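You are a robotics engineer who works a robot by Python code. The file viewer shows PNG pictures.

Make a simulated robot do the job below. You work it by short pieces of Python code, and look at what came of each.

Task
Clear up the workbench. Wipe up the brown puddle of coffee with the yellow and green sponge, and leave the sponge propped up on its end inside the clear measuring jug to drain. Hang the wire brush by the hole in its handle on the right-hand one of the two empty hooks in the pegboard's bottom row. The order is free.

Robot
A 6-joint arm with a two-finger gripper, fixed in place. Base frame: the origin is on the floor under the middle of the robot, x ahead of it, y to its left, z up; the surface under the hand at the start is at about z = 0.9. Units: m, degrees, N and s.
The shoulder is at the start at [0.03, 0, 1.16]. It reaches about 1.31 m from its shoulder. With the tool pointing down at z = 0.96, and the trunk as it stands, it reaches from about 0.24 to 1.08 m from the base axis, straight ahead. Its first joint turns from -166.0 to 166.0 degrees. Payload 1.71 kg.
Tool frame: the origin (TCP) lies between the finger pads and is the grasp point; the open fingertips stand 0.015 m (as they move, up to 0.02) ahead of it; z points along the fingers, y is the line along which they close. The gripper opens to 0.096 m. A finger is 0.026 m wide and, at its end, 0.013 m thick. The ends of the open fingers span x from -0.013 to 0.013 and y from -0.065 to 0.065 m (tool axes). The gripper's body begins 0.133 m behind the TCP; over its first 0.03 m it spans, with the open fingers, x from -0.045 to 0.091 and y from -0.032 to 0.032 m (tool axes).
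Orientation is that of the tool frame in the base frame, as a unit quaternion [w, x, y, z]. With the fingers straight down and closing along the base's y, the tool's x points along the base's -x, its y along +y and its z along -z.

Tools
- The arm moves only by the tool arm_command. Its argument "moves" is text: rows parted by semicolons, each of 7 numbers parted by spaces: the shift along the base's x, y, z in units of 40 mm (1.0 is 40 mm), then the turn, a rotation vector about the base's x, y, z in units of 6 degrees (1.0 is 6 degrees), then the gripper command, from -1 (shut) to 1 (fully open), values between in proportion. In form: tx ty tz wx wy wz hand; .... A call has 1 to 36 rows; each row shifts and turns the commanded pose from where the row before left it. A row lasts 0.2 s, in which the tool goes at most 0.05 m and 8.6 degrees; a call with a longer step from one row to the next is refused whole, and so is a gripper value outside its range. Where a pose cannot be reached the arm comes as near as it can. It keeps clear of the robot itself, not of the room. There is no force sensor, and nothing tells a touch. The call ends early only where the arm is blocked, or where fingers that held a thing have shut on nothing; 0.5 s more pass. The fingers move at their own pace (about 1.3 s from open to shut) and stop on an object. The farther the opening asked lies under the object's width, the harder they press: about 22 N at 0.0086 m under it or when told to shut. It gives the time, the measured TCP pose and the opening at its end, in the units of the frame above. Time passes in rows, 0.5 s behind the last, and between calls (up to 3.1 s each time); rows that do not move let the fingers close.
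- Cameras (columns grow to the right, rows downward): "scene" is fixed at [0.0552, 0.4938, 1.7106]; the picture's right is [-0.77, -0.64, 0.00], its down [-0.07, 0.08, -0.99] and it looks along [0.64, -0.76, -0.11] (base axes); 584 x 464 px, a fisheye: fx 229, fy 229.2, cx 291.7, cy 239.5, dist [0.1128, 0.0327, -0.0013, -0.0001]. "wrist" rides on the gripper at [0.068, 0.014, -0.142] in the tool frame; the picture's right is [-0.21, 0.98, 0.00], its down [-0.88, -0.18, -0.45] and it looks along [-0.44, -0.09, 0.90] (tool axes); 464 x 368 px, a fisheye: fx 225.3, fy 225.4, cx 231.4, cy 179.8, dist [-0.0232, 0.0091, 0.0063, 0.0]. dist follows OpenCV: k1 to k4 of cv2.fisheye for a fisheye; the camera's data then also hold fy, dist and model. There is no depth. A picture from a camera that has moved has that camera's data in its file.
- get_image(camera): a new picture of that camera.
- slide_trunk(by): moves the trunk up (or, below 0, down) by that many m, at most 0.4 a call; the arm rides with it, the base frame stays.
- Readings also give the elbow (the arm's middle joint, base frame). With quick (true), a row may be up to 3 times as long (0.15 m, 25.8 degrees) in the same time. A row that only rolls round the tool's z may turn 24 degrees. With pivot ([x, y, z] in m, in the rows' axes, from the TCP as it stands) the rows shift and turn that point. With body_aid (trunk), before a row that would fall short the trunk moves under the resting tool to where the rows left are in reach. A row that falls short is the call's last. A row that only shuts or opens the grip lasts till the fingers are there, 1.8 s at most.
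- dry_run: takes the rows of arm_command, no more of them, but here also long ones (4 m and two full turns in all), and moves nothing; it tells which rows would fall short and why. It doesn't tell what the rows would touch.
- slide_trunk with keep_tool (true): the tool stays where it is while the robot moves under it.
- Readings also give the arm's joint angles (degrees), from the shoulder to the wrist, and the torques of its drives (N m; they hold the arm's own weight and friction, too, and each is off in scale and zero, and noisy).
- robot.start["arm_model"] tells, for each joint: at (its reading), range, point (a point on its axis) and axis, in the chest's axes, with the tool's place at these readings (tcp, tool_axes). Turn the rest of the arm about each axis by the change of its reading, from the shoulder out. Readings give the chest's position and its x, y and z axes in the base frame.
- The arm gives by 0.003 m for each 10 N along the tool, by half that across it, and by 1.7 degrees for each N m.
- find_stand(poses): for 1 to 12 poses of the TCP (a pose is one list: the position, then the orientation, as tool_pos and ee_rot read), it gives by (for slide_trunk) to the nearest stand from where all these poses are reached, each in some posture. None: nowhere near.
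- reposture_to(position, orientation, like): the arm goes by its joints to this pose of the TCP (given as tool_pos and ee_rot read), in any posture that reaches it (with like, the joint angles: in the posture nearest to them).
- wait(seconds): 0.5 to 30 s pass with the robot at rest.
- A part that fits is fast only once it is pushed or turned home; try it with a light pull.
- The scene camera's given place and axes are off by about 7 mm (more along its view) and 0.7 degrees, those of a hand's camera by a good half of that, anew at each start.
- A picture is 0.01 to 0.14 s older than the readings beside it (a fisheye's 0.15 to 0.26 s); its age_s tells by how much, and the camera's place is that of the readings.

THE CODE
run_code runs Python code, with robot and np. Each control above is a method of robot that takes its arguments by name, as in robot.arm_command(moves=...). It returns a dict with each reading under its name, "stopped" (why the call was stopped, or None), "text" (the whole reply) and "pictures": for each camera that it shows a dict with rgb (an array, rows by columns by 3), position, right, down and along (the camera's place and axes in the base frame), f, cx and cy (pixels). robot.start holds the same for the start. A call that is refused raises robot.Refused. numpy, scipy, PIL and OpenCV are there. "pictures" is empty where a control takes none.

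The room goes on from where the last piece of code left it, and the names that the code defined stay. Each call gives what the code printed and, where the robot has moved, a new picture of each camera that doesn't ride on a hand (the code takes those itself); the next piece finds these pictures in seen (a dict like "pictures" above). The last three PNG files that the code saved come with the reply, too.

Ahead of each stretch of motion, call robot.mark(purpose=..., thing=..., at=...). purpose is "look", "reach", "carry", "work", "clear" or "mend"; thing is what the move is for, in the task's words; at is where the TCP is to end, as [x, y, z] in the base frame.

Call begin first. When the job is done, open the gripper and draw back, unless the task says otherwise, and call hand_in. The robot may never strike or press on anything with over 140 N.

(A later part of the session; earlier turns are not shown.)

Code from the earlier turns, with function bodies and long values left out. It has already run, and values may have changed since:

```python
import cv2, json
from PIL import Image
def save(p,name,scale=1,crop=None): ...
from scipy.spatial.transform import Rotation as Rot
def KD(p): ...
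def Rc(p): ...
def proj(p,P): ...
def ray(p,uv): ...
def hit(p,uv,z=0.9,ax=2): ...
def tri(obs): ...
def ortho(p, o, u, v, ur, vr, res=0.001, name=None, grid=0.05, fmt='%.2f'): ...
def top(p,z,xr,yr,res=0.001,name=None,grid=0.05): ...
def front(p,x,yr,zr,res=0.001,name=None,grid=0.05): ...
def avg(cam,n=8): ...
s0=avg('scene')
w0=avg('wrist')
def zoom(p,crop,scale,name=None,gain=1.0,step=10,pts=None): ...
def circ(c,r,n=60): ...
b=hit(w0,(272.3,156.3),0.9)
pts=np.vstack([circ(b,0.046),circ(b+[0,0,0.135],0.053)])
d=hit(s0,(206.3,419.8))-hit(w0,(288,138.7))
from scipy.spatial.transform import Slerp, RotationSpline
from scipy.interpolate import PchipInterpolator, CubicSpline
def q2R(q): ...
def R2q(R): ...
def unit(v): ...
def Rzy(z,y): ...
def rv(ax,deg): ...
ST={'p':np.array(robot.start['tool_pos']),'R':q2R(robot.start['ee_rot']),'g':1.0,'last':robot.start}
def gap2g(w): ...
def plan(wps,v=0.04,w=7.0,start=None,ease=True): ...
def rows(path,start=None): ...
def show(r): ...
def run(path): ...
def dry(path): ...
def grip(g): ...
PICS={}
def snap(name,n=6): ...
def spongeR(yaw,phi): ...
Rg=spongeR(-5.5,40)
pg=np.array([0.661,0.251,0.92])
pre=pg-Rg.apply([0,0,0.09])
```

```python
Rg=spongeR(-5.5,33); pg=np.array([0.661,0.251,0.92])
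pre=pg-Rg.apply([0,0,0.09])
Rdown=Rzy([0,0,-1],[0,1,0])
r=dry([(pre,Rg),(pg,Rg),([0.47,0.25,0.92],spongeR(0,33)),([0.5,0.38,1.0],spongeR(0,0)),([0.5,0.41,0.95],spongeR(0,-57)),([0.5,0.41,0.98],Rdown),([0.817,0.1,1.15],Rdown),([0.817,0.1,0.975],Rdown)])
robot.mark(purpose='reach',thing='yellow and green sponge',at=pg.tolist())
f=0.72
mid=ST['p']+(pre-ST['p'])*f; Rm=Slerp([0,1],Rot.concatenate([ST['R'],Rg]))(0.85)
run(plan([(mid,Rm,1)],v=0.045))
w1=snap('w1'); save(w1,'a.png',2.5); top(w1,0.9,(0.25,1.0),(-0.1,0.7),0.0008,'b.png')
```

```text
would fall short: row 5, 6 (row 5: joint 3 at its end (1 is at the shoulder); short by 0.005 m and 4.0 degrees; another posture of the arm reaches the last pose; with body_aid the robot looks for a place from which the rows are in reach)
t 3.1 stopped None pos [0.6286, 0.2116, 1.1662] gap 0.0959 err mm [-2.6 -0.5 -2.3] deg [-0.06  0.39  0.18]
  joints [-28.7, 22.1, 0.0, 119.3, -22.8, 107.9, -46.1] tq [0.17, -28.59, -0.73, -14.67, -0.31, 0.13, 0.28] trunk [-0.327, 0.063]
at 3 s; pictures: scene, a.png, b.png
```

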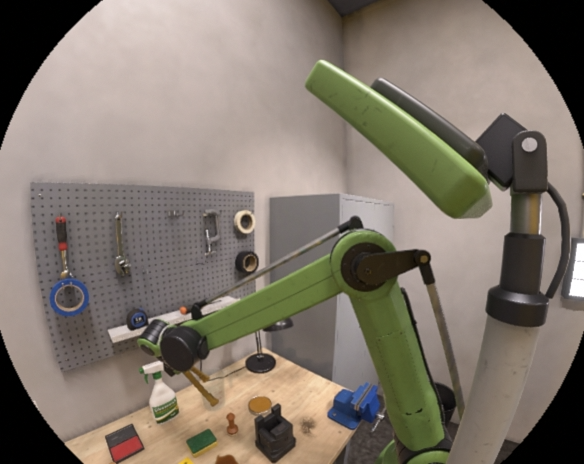

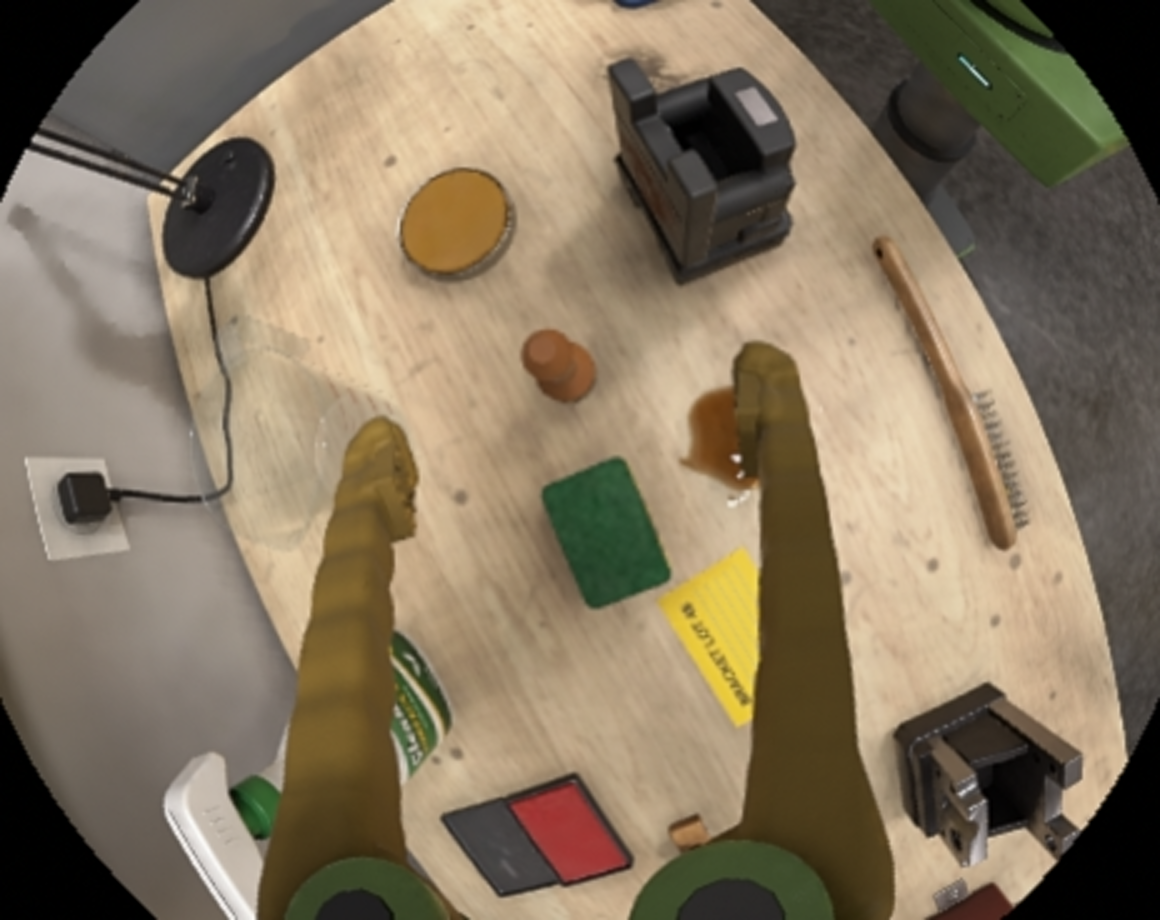

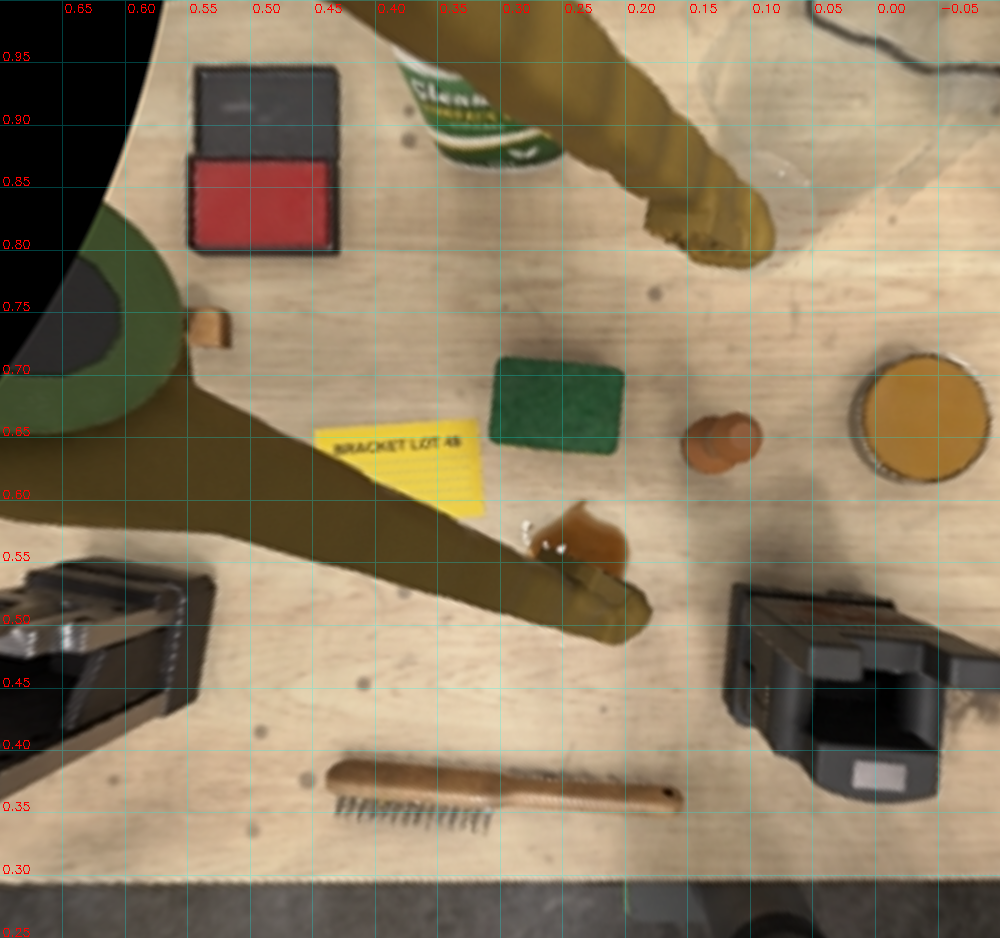

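```python
old=w1
w1=snap('w1'); print(old['position'],w1['position'],old['along'],w1['along'])
s1=avg('scene'); PICS['s1']=s1
pg=np.array([0.670,0.253,0.92]); pre=pg-Rg.apply([0,0,0.085])
run(plan([(pre,Rg,1)],v=0.04))
old=snap('tmp',1); print(old['position'],old['along'])
```

```text
[0.6122 0.2278 1.3239] [0.6122 0.2278 1.3239] [ 0.1184 -0.0895 -0.9889] [ 0.1184 -0.0895 -0.9889]
t 5.8 stopped None pos [0.6696, 0.3003, 0.991] gap 0.0959 err mm [-4.8  1.2 -0.3] deg [ 0.28  0.47 -0.31]
  joints [-34.4, 42.2, 0.0, 133.3, -26.4, 109.9, -54.6] tq [-0.15, -38.51, -0.46, -12.41, -0.43, 0.26, 0.24] trunk [-0.327, 0.063]
[0.6589 0.3214 1.1471] [ 0.075  -0.1256 -0.9892]
at 6 s; pictures: scene
```

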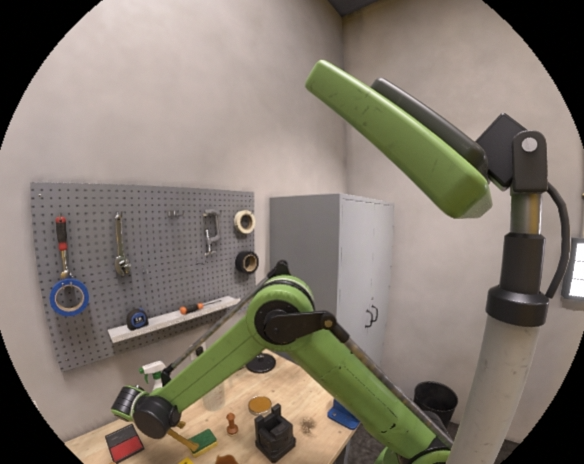

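```python
w2=snap('w2'); print(w2['position'],w2['along']); r=robot.get_image(camera='wrist'); print({k:v for k,v in r.items() if k!='pictures'})
save(w2,'a.png',2.5); top(w2,0.9,(0.3,0.95),(0.0,0.6),0.0007,'b.png'); top(w1,0.9,(0.3,0.95),(0.0,0.6),0.0007,'c.png')
```

```text
[0.6589 0.3214 1.1471] [ 0.075  -0.1256 -0.9892]
{'stopped': None, 'text': 'taken', 'taken': ''}
at 6 s; pictures: a.png, b.png, c.png
```

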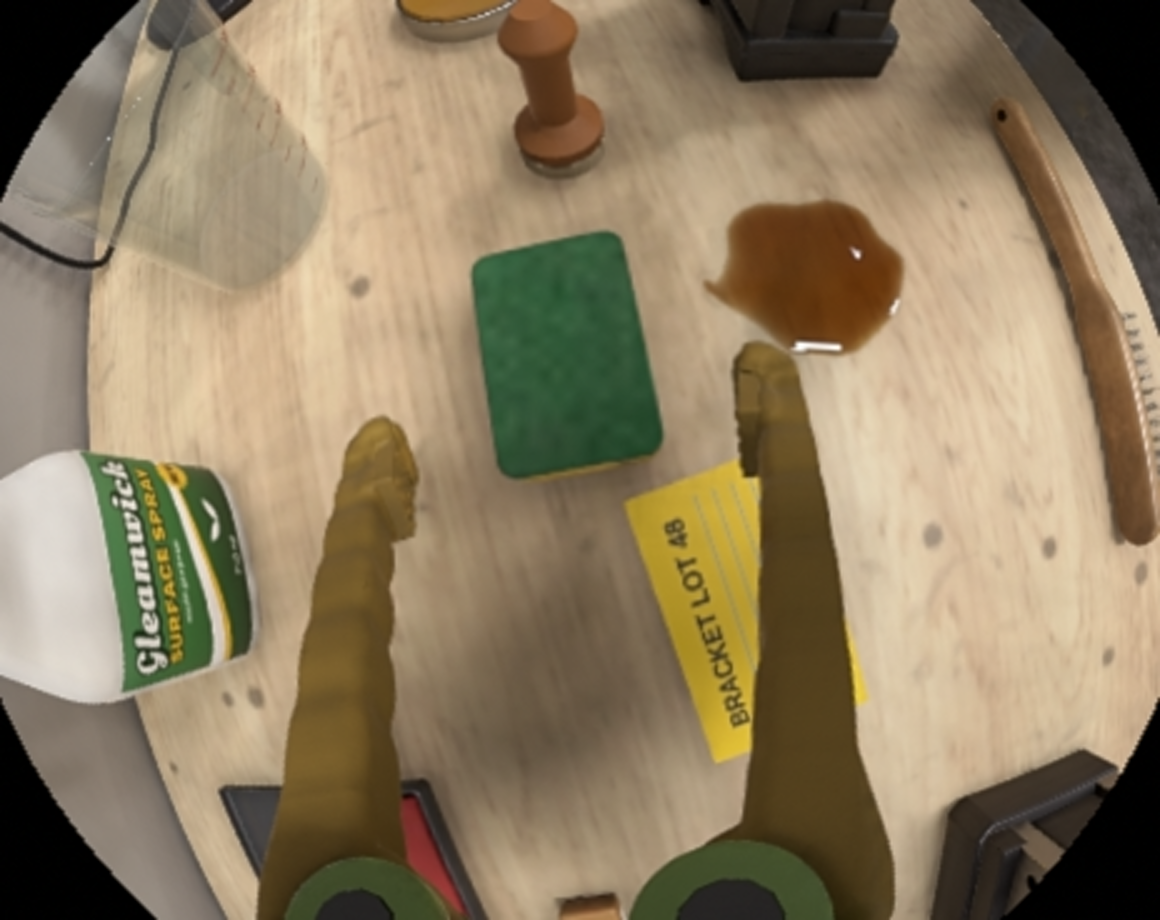

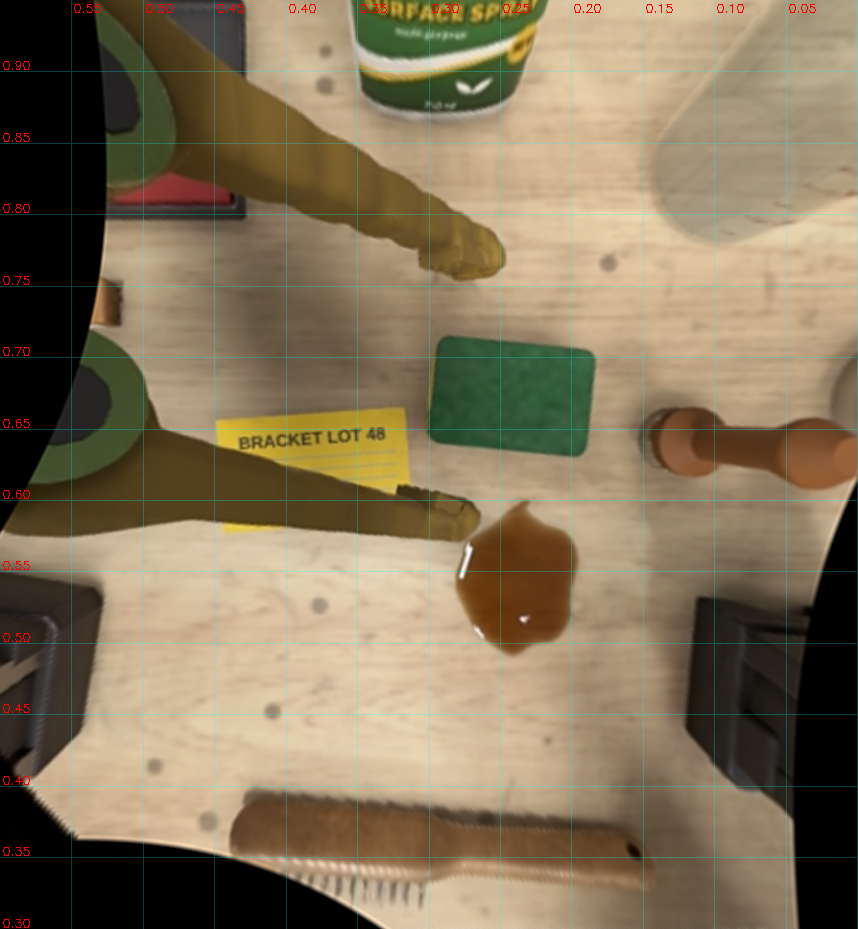

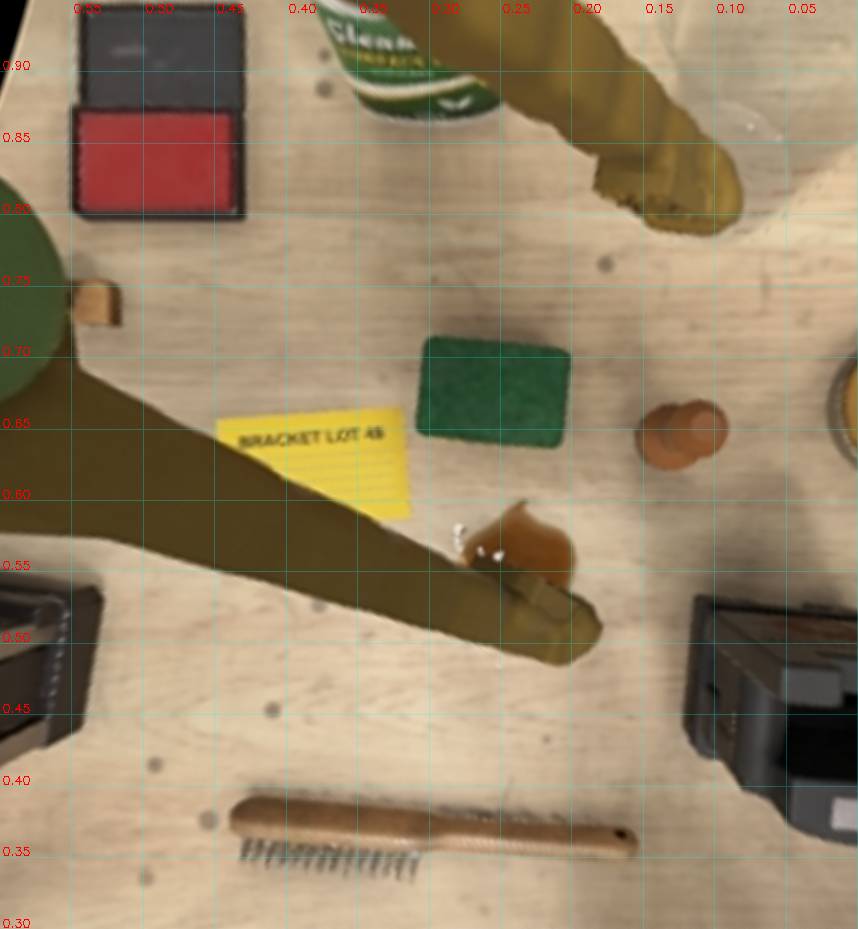

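```python
from scipy.optimize import least_squares
print(ST['last']['text'])
def spot(p,X,plane='z',R=0.016,res=0.0005):
    # locate a dark spot near X on a plane, return pixel
    X=np.array(X,float)
    e1,e2=(np.array([1.,0,0]),np.array([0,1.,0])) if plane=='z' else (np.array([0,1.,0]),np.array([0,0,1.]))
    g=np.asarray(p['rgb'],np.float32).mean(2)
    for it in range(2):
        a=np.arange(-R,R+1e-9,res); U,V=np.meshgrid(a,a); P=X+U[...,None]*e1+V[...,None]*e2
        m=proj(p,P).astype(np.float32); im=cv2.remap(g,m[...,0],m[...,1],cv2.INTER_CUBIC)
        if it==0:
            b=cv2.GaussianBlur(im,(0,0),0.002/res)-cv2.GaussianBlur(im,(0,0),0.007/res); i=np.unravel_index(b.argmin(),b.shape); X=P[i].copy(); R=0.011
    f=lambda x:(x[3]+x[4]*U*100+x[5]*V*100-x[2]*np.exp(-((U*1000-x[0])**2+(V*1000-x[1])**2)/(2*x[6]**2))-im).ravel()
    s=least_squares(f,[0,0,30,im.mean(),0,0,3.5]); X=X+(s.x[0]*e1+s.x[1]*e2)/1000
    return proj(p,X),X,s.x[2],np.std(s.fun)
marks={'k1':(0.765,0.175),'k2':(0.526,0.377),'k3':(0.452,0.409),'k4':(0.414,0.492),'k5':(0.375,0.455),'k6':(0.889,0.373),'k7':(0.432,0.217),'k8':(0.335,0.498),'k9':(0.692,-0.137),'k10':(0.334,-0.131)}
vis={'w0':['k1','k2','k3','k4','k5','k6','k8','k9','k10'],'w1':['k1','k3','k4','k5','k6','k7','k8','k9','k10'],'w2':['k1','k2','k3','k4','k5','k6','k7'],'s1':['k1','k6','k9','k10']}
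PICS['s0']=s0; vis['s0']=vis.pop('s1')
OBS=[]
for n,ks in vis.items():
    for k in ks:
        off=np.array([-0.007,0,0]) if n=='w0' else np.zeros(3)
        uv,X,amp,e=spot(PICS[n],np.r_[marks[k],0.9]+off,R=0.012 if n in('w0','s0') else 0.006); print(n,k,X,round(amp),round(e,1)); OBS.append((n,k,uv))
```

```text
clock: 5.8
tool_pos: [0.6696, 0.3003, 0.991]
ee_rot: [-0.212, -0.644, 0.711, -0.186]
finger_gap: 0.0959
joint angles: [-34.4, 42.2, 0.0, 133.3, -26.4, 109.9, -54.6]
joint torques: [-0.15, -38.51, -0.46, -12.41, -0.43, 0.26, 0.24]
elbow: [0.3073, 0.1889, 1.5305]
joints allow a turn about the tool's z of: [220.0, -110.0]
trunk travel left (down, up): [-0.327, 0.063]
chest position: [0.0185, -0.0003, 1.1589]
chest axes: [[0.9999, 0.0, -0.0159], [0.0, 1.0, -0.0001], [0.0159, 0.0001, 0.9999]]
w0 k1 [0.755  0.1753 0.9   ] 41 2.7
w0 k2 [0.5217 0.373  0.9   ] 46 0.9
w0 k3 [0.4495 0.4049 0.9   ] 52 1.8
w0 k4 [0.4128 0.4852 0.9   ] 47 2.1
w0 k5 [0.3735 0.4491 0.9   ] 48 1.6
w0 k6 [0.8732 0.3691 0.9   ] 42 7.3
w0 k8 [0.335 0.492 0.9  ] 30 1.3
w0 k9 [ 0.6825 -0.1355  0.9   ] 49 1.5
w0 k10 [ 0.3277 -0.131   0.9   ] 41 1.4
w1 k1 [0.7653 0.1764 0.9   ] 62 4.1
w1 k3 [0.4532 0.4095 0.9   ] 79 4.0
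w1 k4 [0.415  0.4918 0.9   ] 68 3.1
w1 k5 [0.3759 0.4544 0.9   ] 64 4.5
w1 k6 [0.8876 0.3733 0.9   ] 72 4.0
w1 k7 [0.4328 0.2176 0.9   ] 36 2.1
w1 k8 [0.3357 0.498  0.9   ] 47 2.8
w1 k9 [ 0.6917 -0.1391  0.9   ] 77 4.4
w1 k10 [1.0154 1.4308 0.9   ] 2359270 26.1
w2 k1 [0.7662 0.1744 0.9   ] 72 5.4
w2 k2 [0.5266 0.3768 0.9   ] 63 4.1
w2 k3 [0.4522 0.4095 0.9   ] 79 4.6
w2 k4 [0.414  0.4921 0.9   ] 68 3.6
w2 k5 [0.3749 0.4546 0.9   ] 62 5.3
w2 k6 [0.89   0.3728 0.9   ] 73 5.7
w2 k7 [0.432  0.2168 0.9   ] 41 2.3
s0 k1 [0.7708 0.1764 0.9   ] 43 2.2
s0 k6 [0.8921 0.3702 0.9   ] 51 2.2
s0 k9 [ 0.6976 -0.138   0.9   ] 42 1.5
s0 k10 [ 0.337  -0.1306  0.9   ] 43 1.2
at 6 s; pictures: none, as the robot has not moved
```

```python
OBS=[o for o in OBS if (o[0],o[1]) not in (('w1','k10'),('w0','k6'))]
def holes(p,x,y0,z0,pitch,yaw=0,ir=(-21,13),jr=(-11,11),maxoff=0.006):
    out=[]; rgb=np.asarray(p['rgb'],np.float32); H,W=rgb.shape[:2]
    a=np.arange(-0.0125,0.01251,0.001); U,V=np.meshgrid(a,a)
    for i in range(*ir):
        for j in range(*jr):
            X=np.array([x+yaw*i*pitch,y0+i*pitch,z0+j*pitch]); P=X+np.stack([0*U,U,V],-1)
            if (X-p['position'])@p['along']<0.02: continue
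            m=proj(p,P).astype(np.float32)
            if m[...,0].min()<2 or m[...,0].max()>W-3 or m[...,1].min()<2 or m[...,1].max()>H-3: continue
            c=cv2.remap(rgb,m[...,0],m[...,1],cv2.INTER_CUBIC); im=c.mean(2)
            if (c.max(2)-c.min(2)).max()>20 or im.mean()>165 or im.mean()<60: continue
            f=lambda x:(x[3]+x[4]*U*100+x[5]*V*100-x[2]*np.exp(-((U*1000-x[0])**2/(2*x[6]**2)+(V*1000-x[1])**2/(2*x[7]**2)))-im).ravel()
            k=np.unravel_index(cv2.GaussianBlur(im,(0,0),2).argmin(),im.shape)
            s=least_squares(f,[U[k]*1000,V[k]*1000,40,im.mean(),0,0,3,3],max_nfev=30)
            if s.x[2]>15 and np.std(s.fun)/s.x[2]<0.075 and np.hypot(*s.x[:2])<maxoff*1000 and max(abs(s.x[6:8]))<6:
                out.append((i,j,proj(p,X+np.array([0,s.x[0],s.x[1]])/1000)))
    return out
HO={'w0':holes(w0,0.98,0.266,1.518,0.0256,maxoff=0.008),'s0':holes(s0,0.98,0.266,1.527,0.0253,maxoff=0.008)}
print({k:len(v) for k,v in HO.items()})
def corr(p,c):
    q=dict(p); R=Rot.from_matrix(Rc(p).T); q['position']=p['position']+R.apply(c[3:6]); M=(R*Rot.from_rotvec(c[:3])).as_matrix()
    q['right'],q['down'],q['along']=M.T; return q
def bundle():
    global CW,CS,TZ,BRD,MK,PERV
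    ks=sorted({o[1] for o in OBS}); names=sorted({o[0] for o in OBS}|set(HO)); wn=[n for n in names if n[0]=='w']
    x0=np.r_[np.zeros(12),0.9,0.98,0.266,1.52,0.0254,0,np.array([marks[k] for k in ks]).ravel(),np.zeros(6*len(wn))]
    o2=18+2*len(ks)
    def res(x):
        C={n:corr(PICS[n],x[:6]+x[o2+6*wn.index(n):o2+6*wn.index(n)+6] if n[0]=='w' else x[6:12]) for n in names}; r=[]
        for n,k,uv in OBS:
            i=18+2*ks.index(k); r+=list((proj(C[n],[x[i],x[i+1],x[12]])-uv)/0.15)
        for n,h in HO.items():
            ij=np.array([a[:2] for a in h]); P=np.stack([x[13]+x[17]*ij[:,0]*x[16],x[14]+ij[:,0]*x[16],x[15]+ij[:,1]*x[16]],1)
            r+=list(((proj(C[n],P)-np.array([a[2] for a in h]))/0.3).ravel())
        r+=list(x[:3]/np.radians(0.4))+list(x[3:6]/0.003)+list(x[6:9]/np.radians(0.7))+list(x[9:12]/0.007)
        r+=list((x[o2:].reshape(-1,6)/np.r_[[np.radians(0.06)]*3,[0.0004]*3]).ravel())
        return np.array(r)
    s=least_squares(res,x0,loss='soft_l1',x_scale=0.001); x=s.x; sd=np.sqrt(np.diag(np.linalg.inv(s.jac.T@s.jac)))
    CW,CS,TZ,BRD=x[:6],x[6:12],x[12],x[13:18]; MK={k:x[18+2*i:20+2*i] for i,k in enumerate(ks)}; PERV=dict(zip(wn,x[o2:].reshape(-1,6)))
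    print('rms',np.std(s.fun[:2*len(OBS)]),np.std(s.fun[2*len(OBS):]))
    print('wrist deg',np.degrees(x[:3]),np.degrees(sd[:3]),'mm',x[3:6]*1000,sd[3:6]*1000);print('scene',np.degrees(x[6:9]),x[9:12]*1000);print('table',x[12],sd[12],'board',BRD,BRD[3]*1000,sd[13:18])
    for n in wn: print(n,np.degrees(PERV[n][:3]),PERV[n][3:]*1000)
bundle()
```

```text
{'w0': 213, 's0': 392}
rms 0.5363048699302594 0.4198975143651267
wrist deg [0.0599 0.2011 0.1051] [0.0678 0.0847 0.1883] mm [4.8302 2.292  0.7658] [1.0291 1.131  2.8533]
scene [-0.4109 -0.0074 -0.0691] [ 0.5208 -0.9339  2.3661]
table 0.9058703685511031 0.0029017039720950133 board [0.9709 0.2651 1.5244 0.0253 0.0015] 25.270016115983736 [0.0017 0.0021 0.0028 0.     0.0035]
w0 [-0.019   0.0239 -0.025 ] [-0.0015  0.0421 -0.1398]
w1 [-0.0012 -0.0464  0.0375] [0.0823 0.1614 1.4795]
w2 [ 0.022   0.0196 -0.0064] [-0.034  -0.1734 -0.302 ]
at 6 s; pictures: none, as the robot has not moved
```

```python
def cw(p): return corr(p,CW)
def T2B(p,X): return p['tp']+p['tR'].apply(X)
pts=np.array([[x,y,z] for x in(-0.013,0,0.013) for y in (-0.048,0.048) for z in (-0.015,0,0.015)]+[[0,0.065,0.015],[0,-0.065,0.015]])
a=zoom(w2,(125,125,335,235),5.5,None,1,pts=T2B(w2,pts)); b=zoom(cw(w2),(125,125,335,235),5.5,None,1,pts=T2B(w2,pts))
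save(np.vstack([a,b]),'a.png')
def greenrect(p,z,c=(0.67,0.25)):
    im=top(p,z,(c[0]-0.07,c[0]+0.07),(c[1]-0.08,c[1]+0.08),0.00025,None,0).astype(int)
    m=((im[...,0]<0.5*(45+185))&(im[...,1]>im[...,0]-2)).astype(np.uint8)
    cs=max(cv2.findContours(m,0,1)[0],key=cv2.contourArea); (u,v),(w,h),an=cv2.minAreaRect(cs)
    return np.array([c[0]+0.07-v*0.00025,c[1]+0.08-u*0.00025,w*0.00025,h*0.00025,an])
for z in (0.925,0.93,0.935,0.94):
    for n in ('w0','w1','w2'): print(z,n,greenrect(cw(PICS[n]),z))
    print(z,'s0',greenrect(corr(s0,CS),z))
zoom(w2,(385,30,464,130),9,'b.png')
```

```text
0.925 w0 [0.667  0.2589 0.098  0.0659 6.2968]
0.925 w1 [0.6675 0.2578 0.0989 0.0684 5.6307]
0.925 w2 [0.6667 0.2541 0.1004 0.0686 5.7106]
0.925 s0 [0.6737 0.2551 0.0949 0.067  5.7106]
0.93 w0 [0.6659 0.2574 0.0975 0.0656 6.3402]
0.93 w1 [0.6668 0.2575 0.0977 0.0675 5.6307]
0.93 w2 [0.6664 0.2557 0.0982 0.067  5.6544]
0.93 s0 [0.6698 0.2565 0.0943 0.0665 5.5993]
0.935 w0 [0.6648 0.2559 0.0969 0.0652 6.2968]
0.935 w1 [0.6661 0.2571 0.0964 0.0668 5.7992]
0.935 w2 [0.6662 0.2572 0.0959 0.0655 5.6837]
0.935 s0 [0.6659 0.258  0.0936 0.0662 5.7106]
0.94 w0 [0.6636 0.2543 0.0963 0.0647 6.2968]
0.94 w1 [0.6653 0.2568 0.0952 0.0659 5.6176]
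0.94 w2 [0.6659 0.2589 0.0936 0.0639 5.5993]
0.94 s0 [0.6619 0.2595 0.0931 0.0657 5.5722]
at 6 s; pictures: a.png, b.png
```

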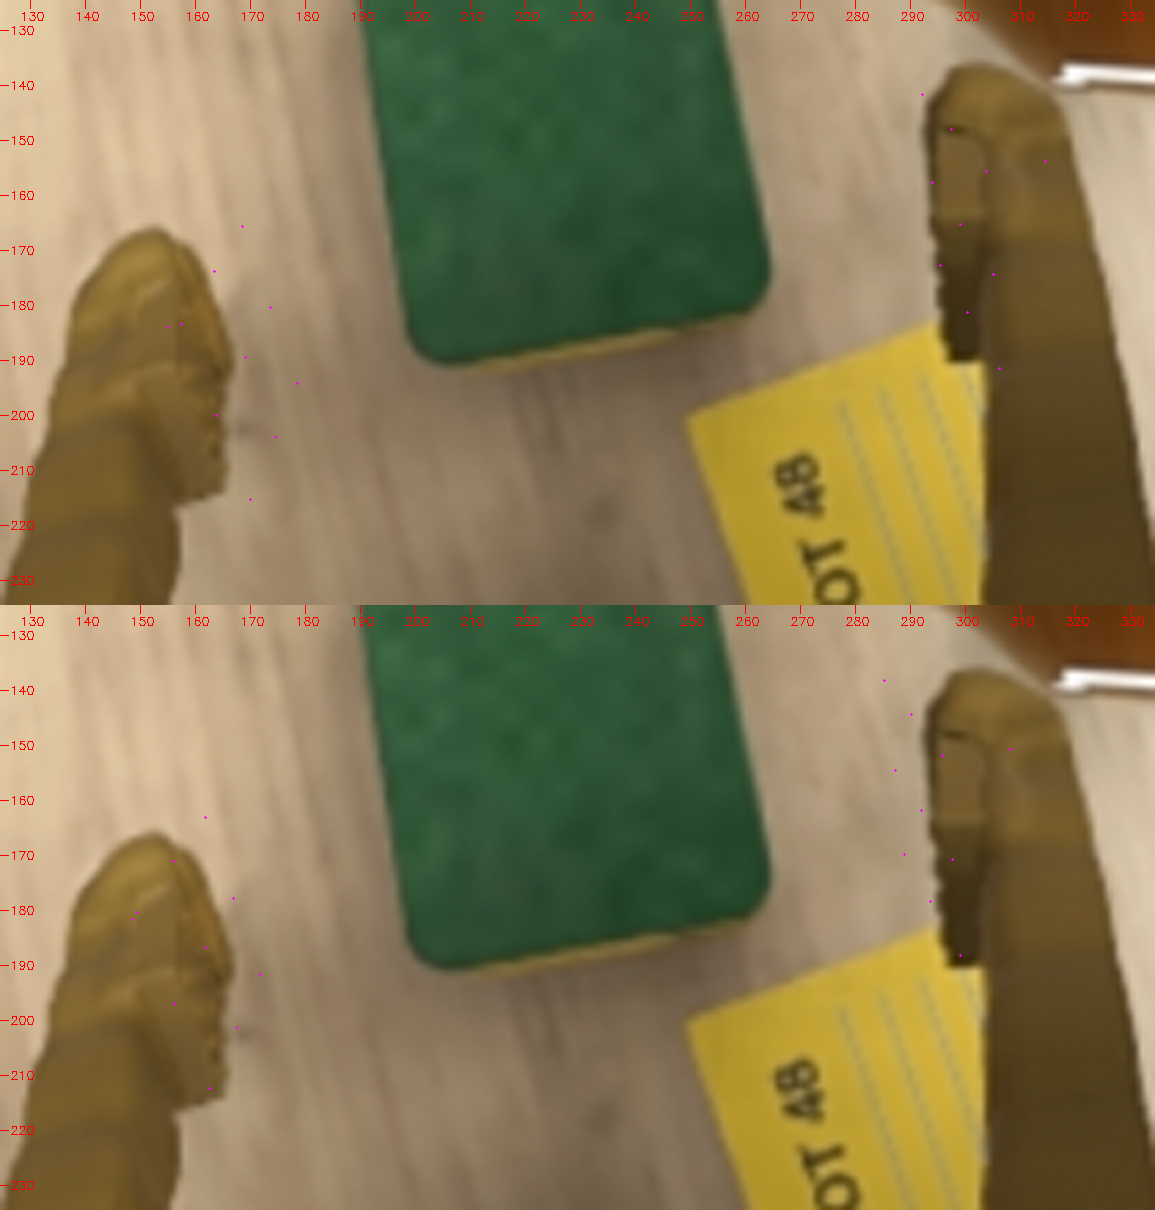

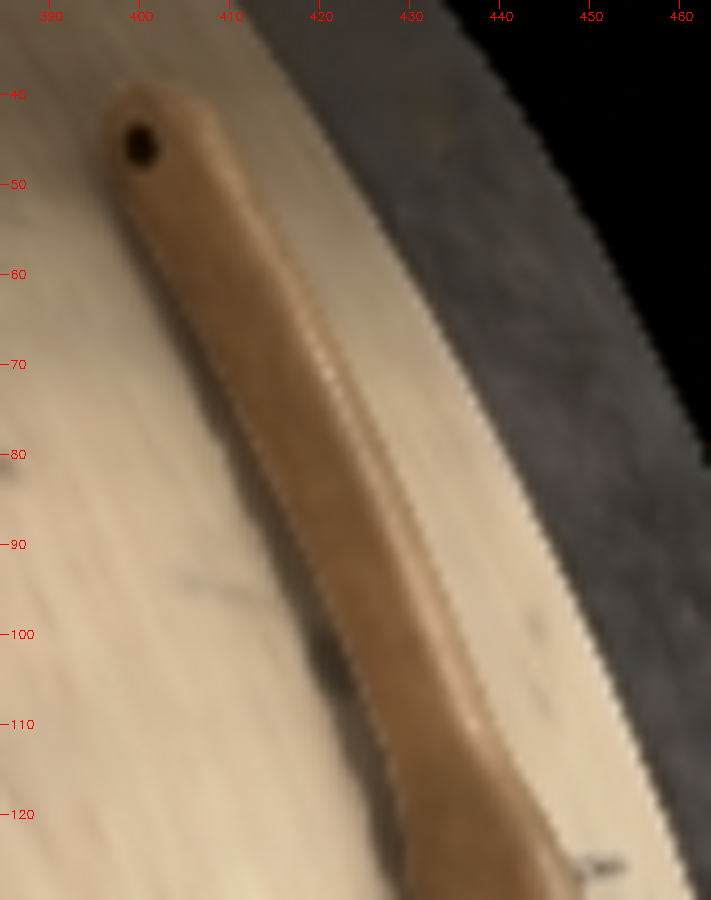

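```python
def sync():
    ST['p']=np.array(ST['last']['tool_pos']); ST['R']=q2R(ST['last']['ee_rot'])
sync()
Rg=spongeR(-5.7,33); pg=np.array([0.6665,0.260,0.930])
robot.mark(purpose='reach',thing='yellow and green sponge',at=pg.tolist())
run(plan([(pg,Rg,0.85)],v=0.025))
w3=snap('w3'); save(w3,'a.png',2)
print(greenrect(cw(w3),0.935))
```

```text
t 6.9 stopped None pos [0.667, 0.2591, 0.9283] gap 0.0904 err mm [ 0.5 -0.9 -1.7] deg [-0.   -0.6   0.55]
  joints [-32.1, 45.3, 0.0, 141.1, -27.9, 108.3, -56.8] tq [-0.59, -38.72, -0.56, -10.82, -0.36, 0.29, 0.23] trunk [-0.327, 0.063]
[0.6655 0.2558 0.0958 0.0659 5.6307]
at 7 s; pictures: scene, a.png
```

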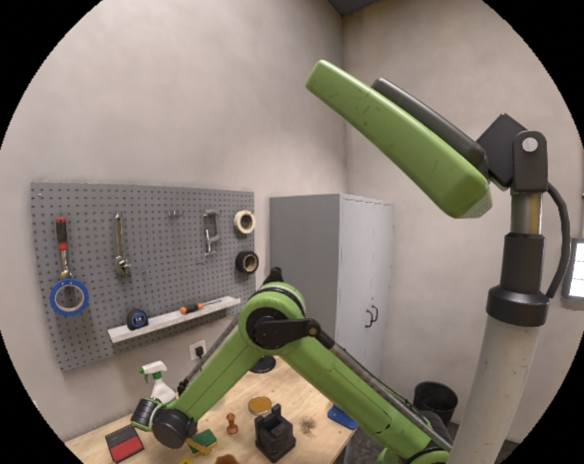

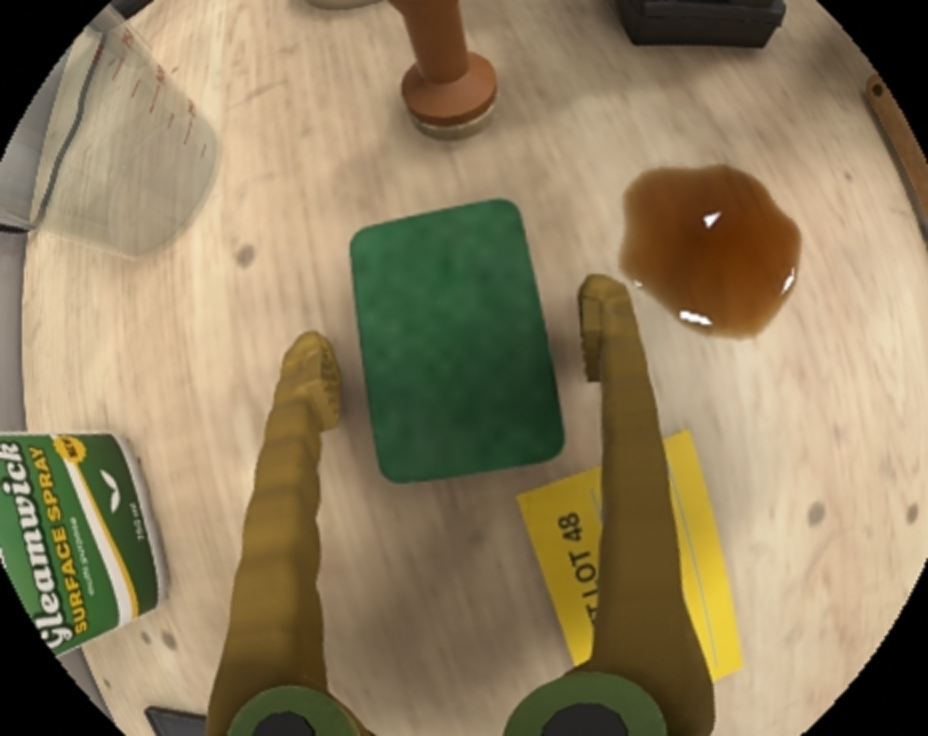

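```python
sync()
grip(gap2g(0.050))
w4=snap('w4'); save(w4,'a.png',2)
print(greenrect(cw(w4),0.935))
top(cw(w2),TZ,(0.42,0.72),(0.1,0.4),0.0004,'b.png',0.02)
```

```text
t 8.1 stopped None pos [0.6677, 0.2601, 0.931] gap 0.0517 err mm [0.7 1.  2.7] deg [ 0.01  0.16 -0.05]
  joints [-32.2, 45.3, 0.0, 141.0, -27.8, 108.3, -56.8] tq [-0.22, -36.96, -0.65, -9.98, -0.28, 0.11, 0.3] trunk [-0.327, 0.063]
[0.6651 0.2558 0.0975 0.065  5.7106]
at 8 s; pictures: scene, a.png, b.png
```

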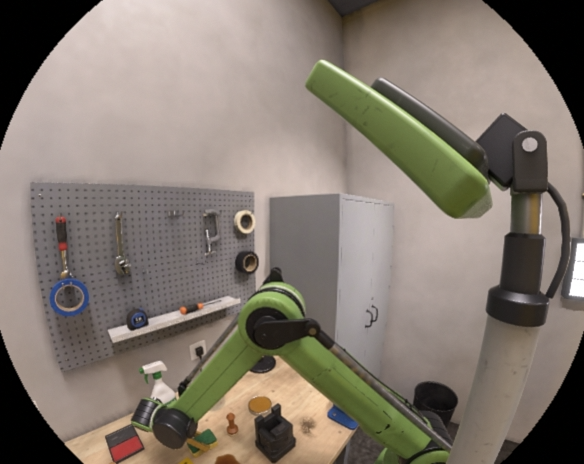

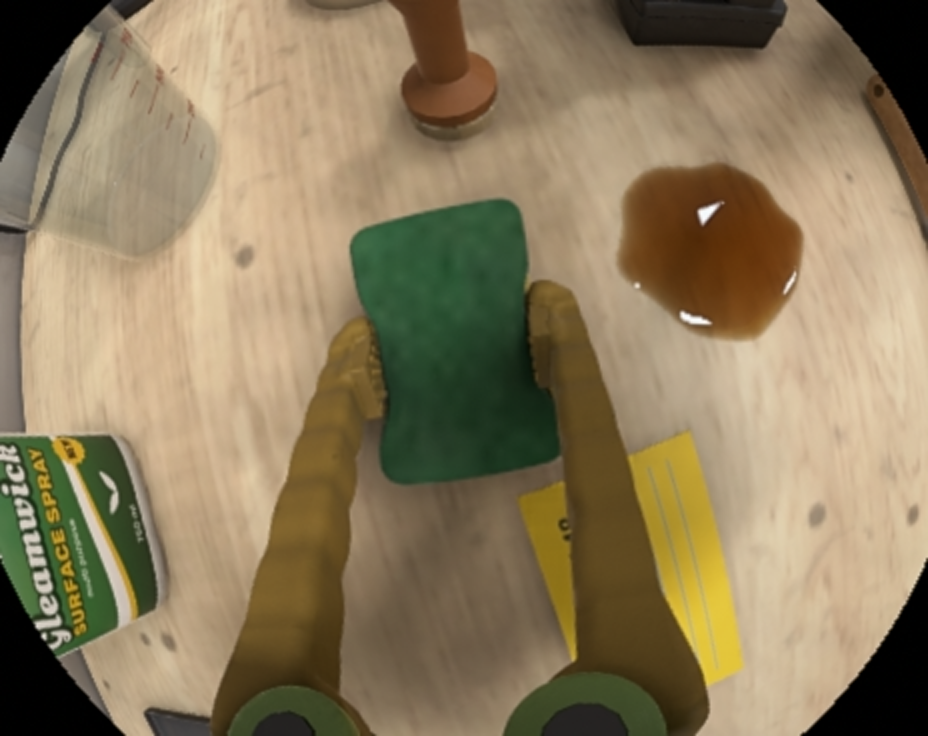

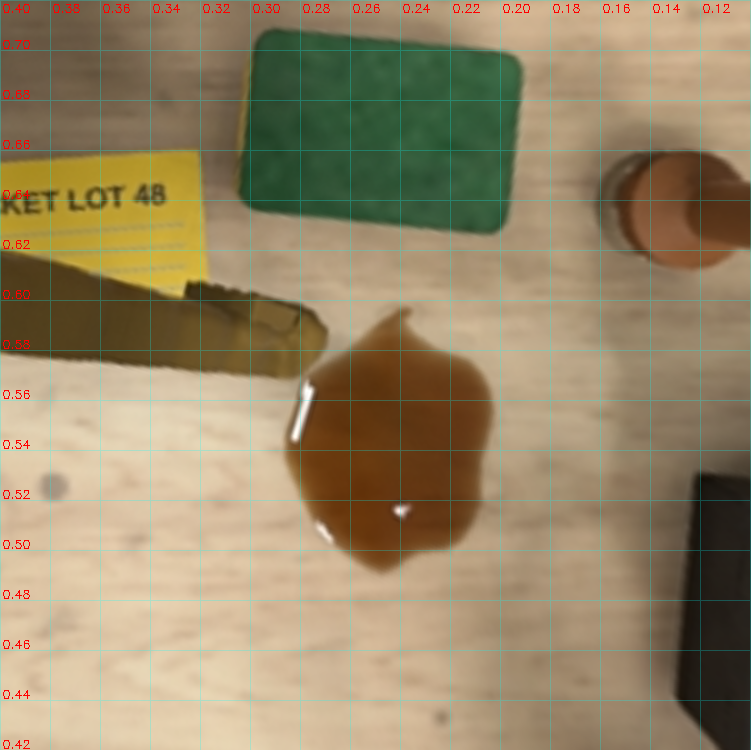

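```python
for n in ('w0','w1','w2','w3','w4'):
    p=PICS[n]; print(n,p['position'],p['tR'].inv().apply(p['position']-p['tp']),p['tR'].inv().apply(p['along']),p['tR'].inv().apply(p['right']))
for n in ('w2','w3','w4'):
    for k in ('k1','k2','k3','k6','k7'):
        uv,X,amp,e=spot(cw(PICS[n]),np.r_[MK[k],TZ],R=0.006); print(n,k,uv,(X[:2]-MK[k])*1000)
a=top(cw(w3),TZ,(0.42,0.72),(0.14,0.36),0.0004,None,0.02);b=top(cw(w4),TZ,(0.42,0.72),(0.14,0.36),0.0004,None,0.02)
save(np.hstack([a,b]),'a.png')
```

```text
w0 [0.4745 0.0022 1.7549] [ 0.0683  0.0155 -0.1413] [-0.4353 -0.0907  0.8956] [-0.2036  0.979   0.0002]
w1 [0.6122 0.2278 1.3239] [ 0.0673  0.0128 -0.1439] [-0.4365 -0.0912  0.895 ] [-0.2076  0.9783 -0.0014]
w2 [0.6589 0.3214 1.1471] [ 0.0677  0.0141 -0.1419] [-0.4362 -0.0958  0.8947] [-0.2049  0.9787  0.0049]
w3 [0.6542 0.2818 1.0872] [ 0.0685  0.0131 -0.1451] [-0.4339 -0.0897  0.8965] [-0.2063  0.9785 -0.002 ]
w4 [0.6545 0.2814 1.0874] [ 0.0683  0.0139 -0.1422] [-0.4343 -0.0896  0.8962] [-0.2055  0.9787 -0.0017]
w2 k1 [143.3528 114.5298] [0.0101 0.327 ]
w2 k2 [372.4958 214.1137] [0.3672 0.1091]
w2 k3 [419.3316 218.7559] [0.4483 0.0789]
w2 k6 [102.0416 278.5972] [-0.1002  0.2173]
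w2 k7 [384.8049  81.3234] [0.6348 0.4998]
w3 k1 [122.084  127.6961] [-0.8077 -1.1617]
w3 k2 [407.5645 256.8859] [-0.208  -1.4993]
w3 k3 [455.7506 256.5099] [ 0.0243 -1.506 ]
w3 k6 [ 84.2885 319.9929] [-1.3176 -1.5181]
w3 k7 [423.6123  87.9232] [-0.0065 -1.1132]
w4 k1 [121.7131 128.0688] [-0.6034 -1.1347]
w4 k2 [407.9092 257.6155] [-1.1897 -0.5654]
w4 k3 [456.0609 257.0893] [-1.6351 -0.2854]
w4 k6 [ 84.008  320.7132] [-0.8769 -0.9343]
w4 k7 [424.0697  88.2504] [-1.7132 -1.2358]
at 8 s; pictures: a.png
```

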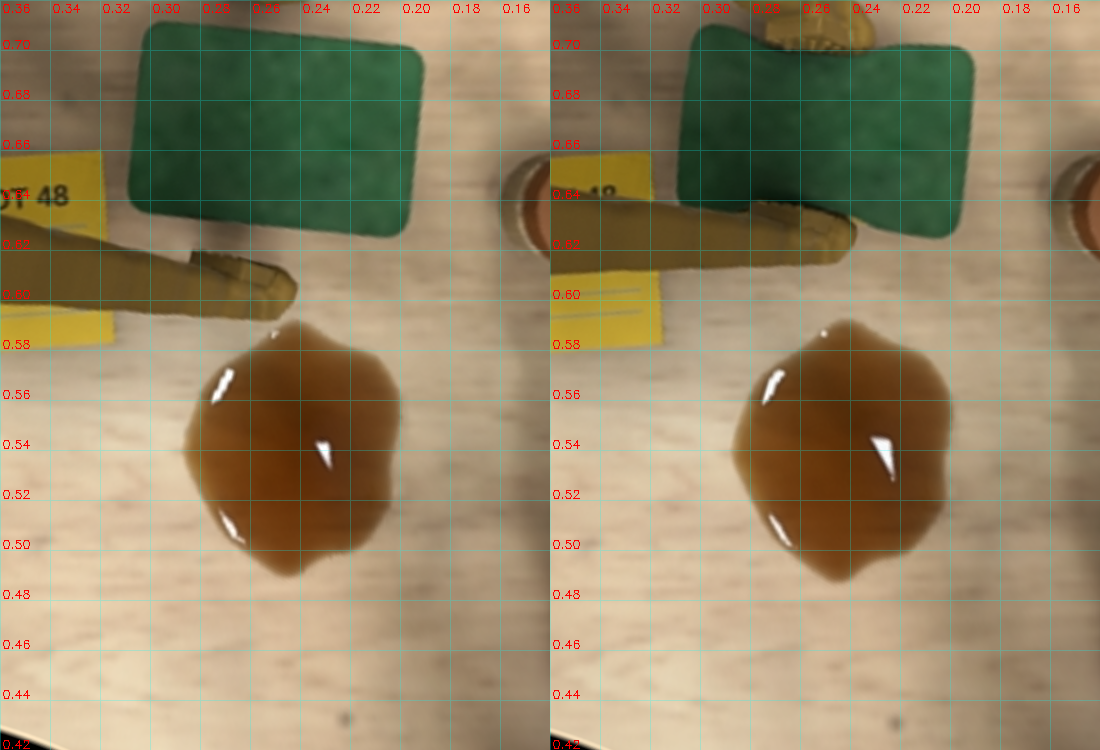

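```python
NOM=np.array([0.068,0.014,-0.142])
def camtcp(p): return p['position']-p['tR'].apply(NOM)
Rw=spongeR(5,33); g=gap2g(0.046); zw=0.9285
robot.mark(purpose='work',thing='brown puddle of coffee',at=[0.475,0.247,zw])
p1=plan([([0.652,0.252,0.934],spongeR(0,33),g),([0.632,0.247,zw],Rw,g)],v=0.012,w=3)
p2=plan([([0.475,0.247,zw],Rw,g)],v=0.008,start=p1[-1],ease=False)
run(p1+p2)
w5=snap('w5'); print(camtcp(w5)); save(w5,'a.png',2); top(cw(w5),TZ,(0.38,0.72),(0.12,0.38),0.0004,'b.png',0.02)
```

```text
t 13.5 stopped None pos [0.4746, 0.248, 0.9304] gap 0.048 err mm [-0.4  1.   1.9] deg [-0.3  -0.14 -0.57]
  joints [-42.8, 34.6, 0.0, 156.4, -27.7, 109.2, -56.2] tq [-0.16, -28.97, -0.62, -6.11, 0.16, 0.37, 0.22] trunk [-0.327, 0.063]
[0.476  0.2484 0.9313]
at 14 s; pictures: scene, a.png, b.png
```

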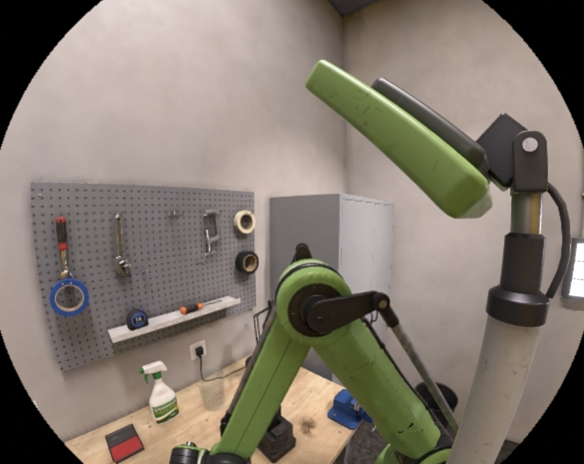

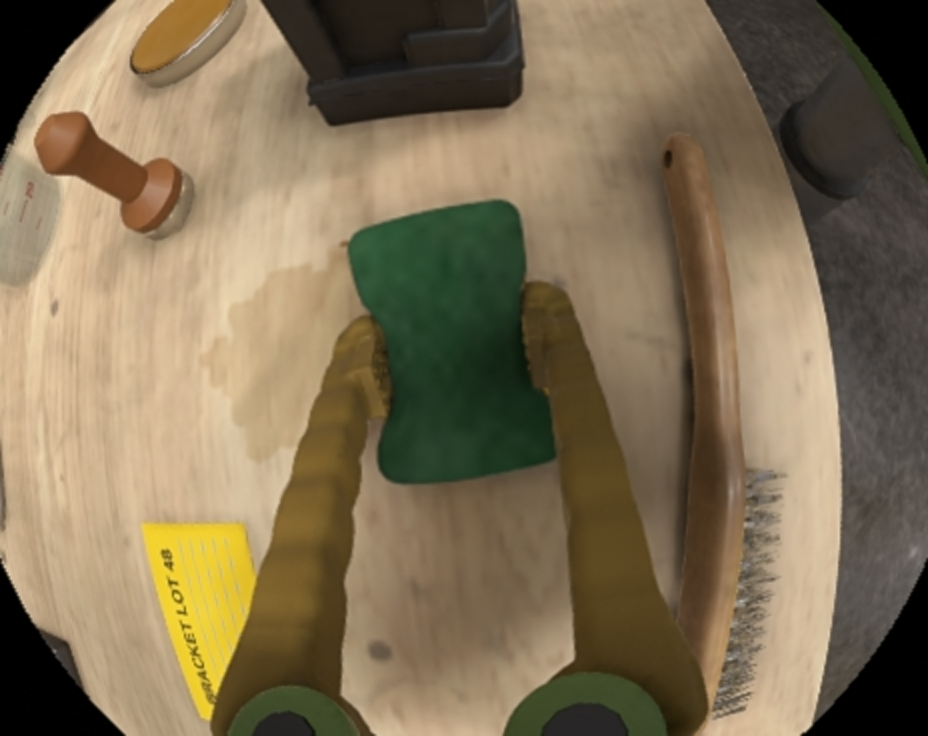

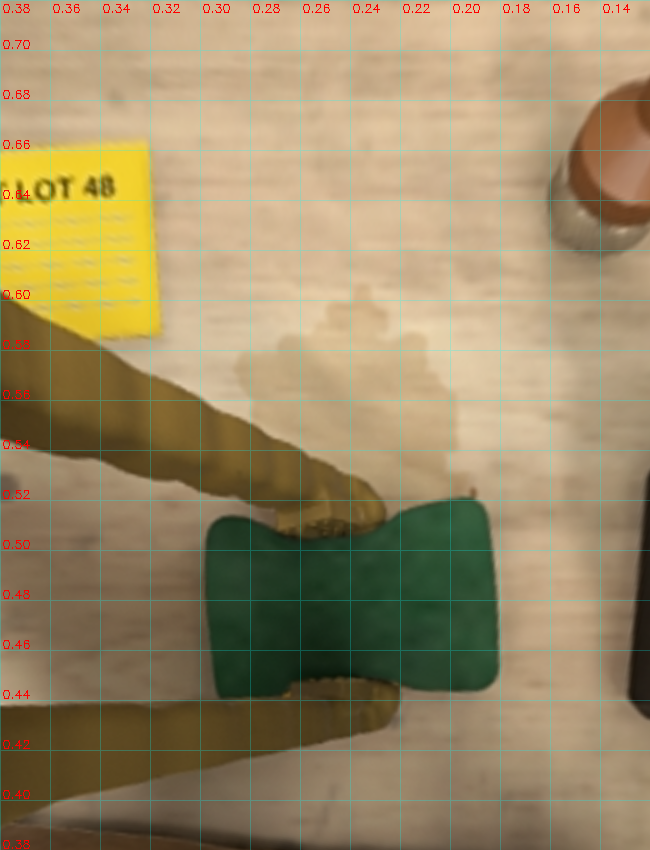

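```python
zw=0.926
robot.mark(purpose='work',thing='brown puddle of coffee',at=[0.60,0.229,zw])
run(plan([([0.482,0.229,zw],Rw),([0.55,0.225,zw],Rw),([0.60,0.234,zw],Rw),([0.635,0.248,zw],Rw)],v=0.010))
w6=snap('w6'); print(camtcp(w6)); save(w6,'a.png',2); top(cw(w6),TZ,(0.38,0.72),(0.12,0.38),0.0004,'b.png',0.02)
```

```text
t 17.7 stopped None pos [0.6356, 0.248, 0.9292] gap 0.048 err mm [0.6 0.  3.2] deg [-0.17  0.36 -0.04]
  joints [-33.7, 42.1, 0.0, 145.7, -30.0, 105.0, -65.1] tq [-0.14, -34.1, -0.58, -9.53, -0.33, -0.66, 0.29] trunk [-0.327, 0.063]
[0.636  0.2485 0.9294]
at 18 s; pictures: scene, a.png, b.png
```

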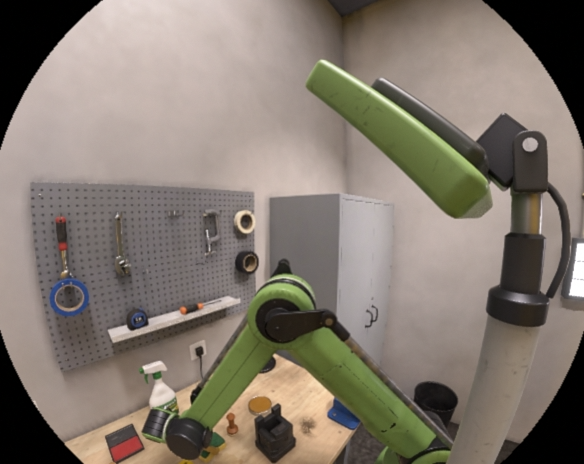

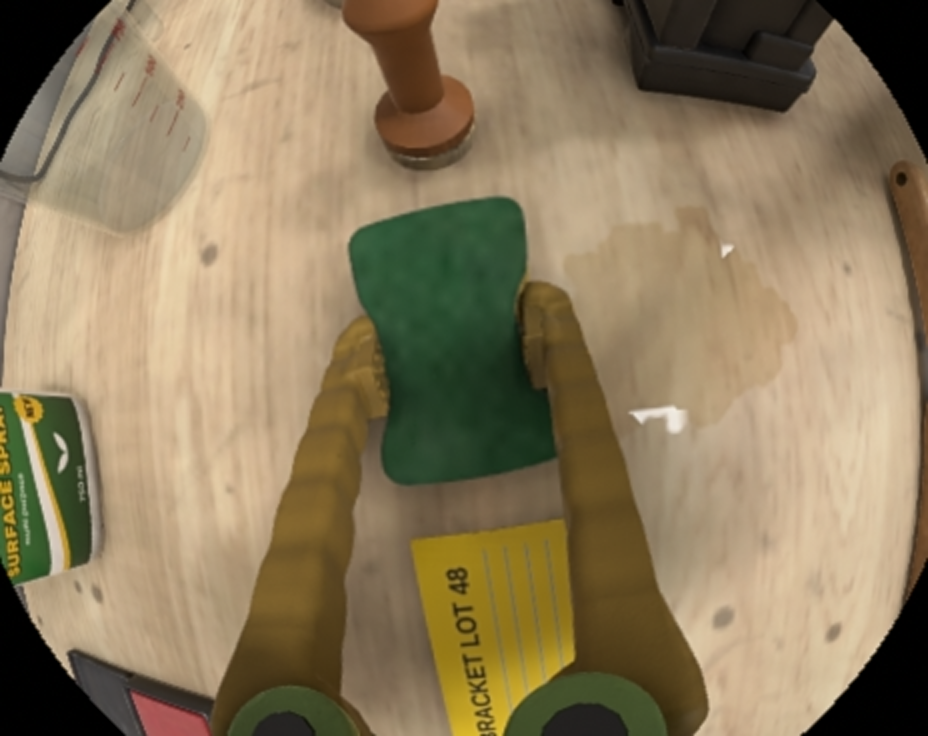

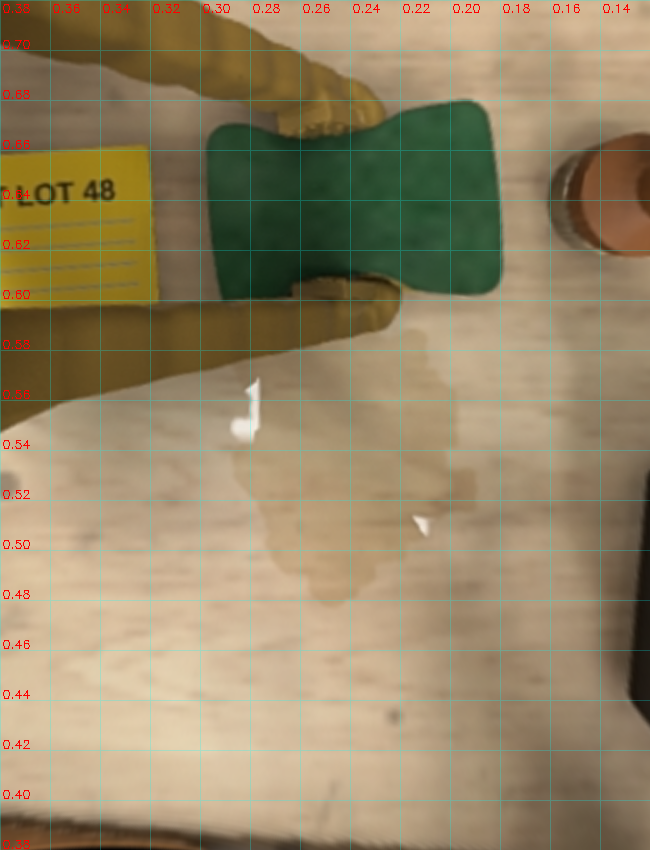

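```python
def tint(p):
    im=top(cw(p),TZ,(0.44,0.66),(0.16,0.33),0.0004,None,0).astype(float)+1
    im=cv2.GaussianBlur(im,(0,0),2); return np.log(im[...,0]/im[...,2])
def tints(ns,name='a.png'):
    T=[tint(PICS[n]) for n in ns]
    for n,t in zip(ns,T):
        at=lambda x,y:round(t[int((0.66-x)/0.0004)-6:int((0.66-x)/0.0004)+6,int((0.33-y)/0.0004)-6:int((0.33-y)/0.0004)+6].mean(),3)
        print(n,'film',at(0.56,0.22),at(0.57,0.24),at(0.55,0.21),at(0.573,0.275),at(0.51,0.25),at(0.535,0.28),'bare',at(0.56,0.18),at(0.55,0.31),at(0.48,0.2))
    save(cv2.applyColorMap(np.clip((np.hstack(T)-0.2)/0.3*255,0,255).astype(np.uint8),cv2.COLORMAP_VIRIDIS)[...,::-1].copy(),name)
tints(['w5','w6'])
```

```text
w5 film 0.398 0.411 0.413 0.403 0.957 0.991 bare 0.318 1.007 -0.107
w6 film 0.382 0.413 0.413 0.443 0.427 0.387 bare 0.334 0.305 0.394
at 18 s; pictures: a.png
```

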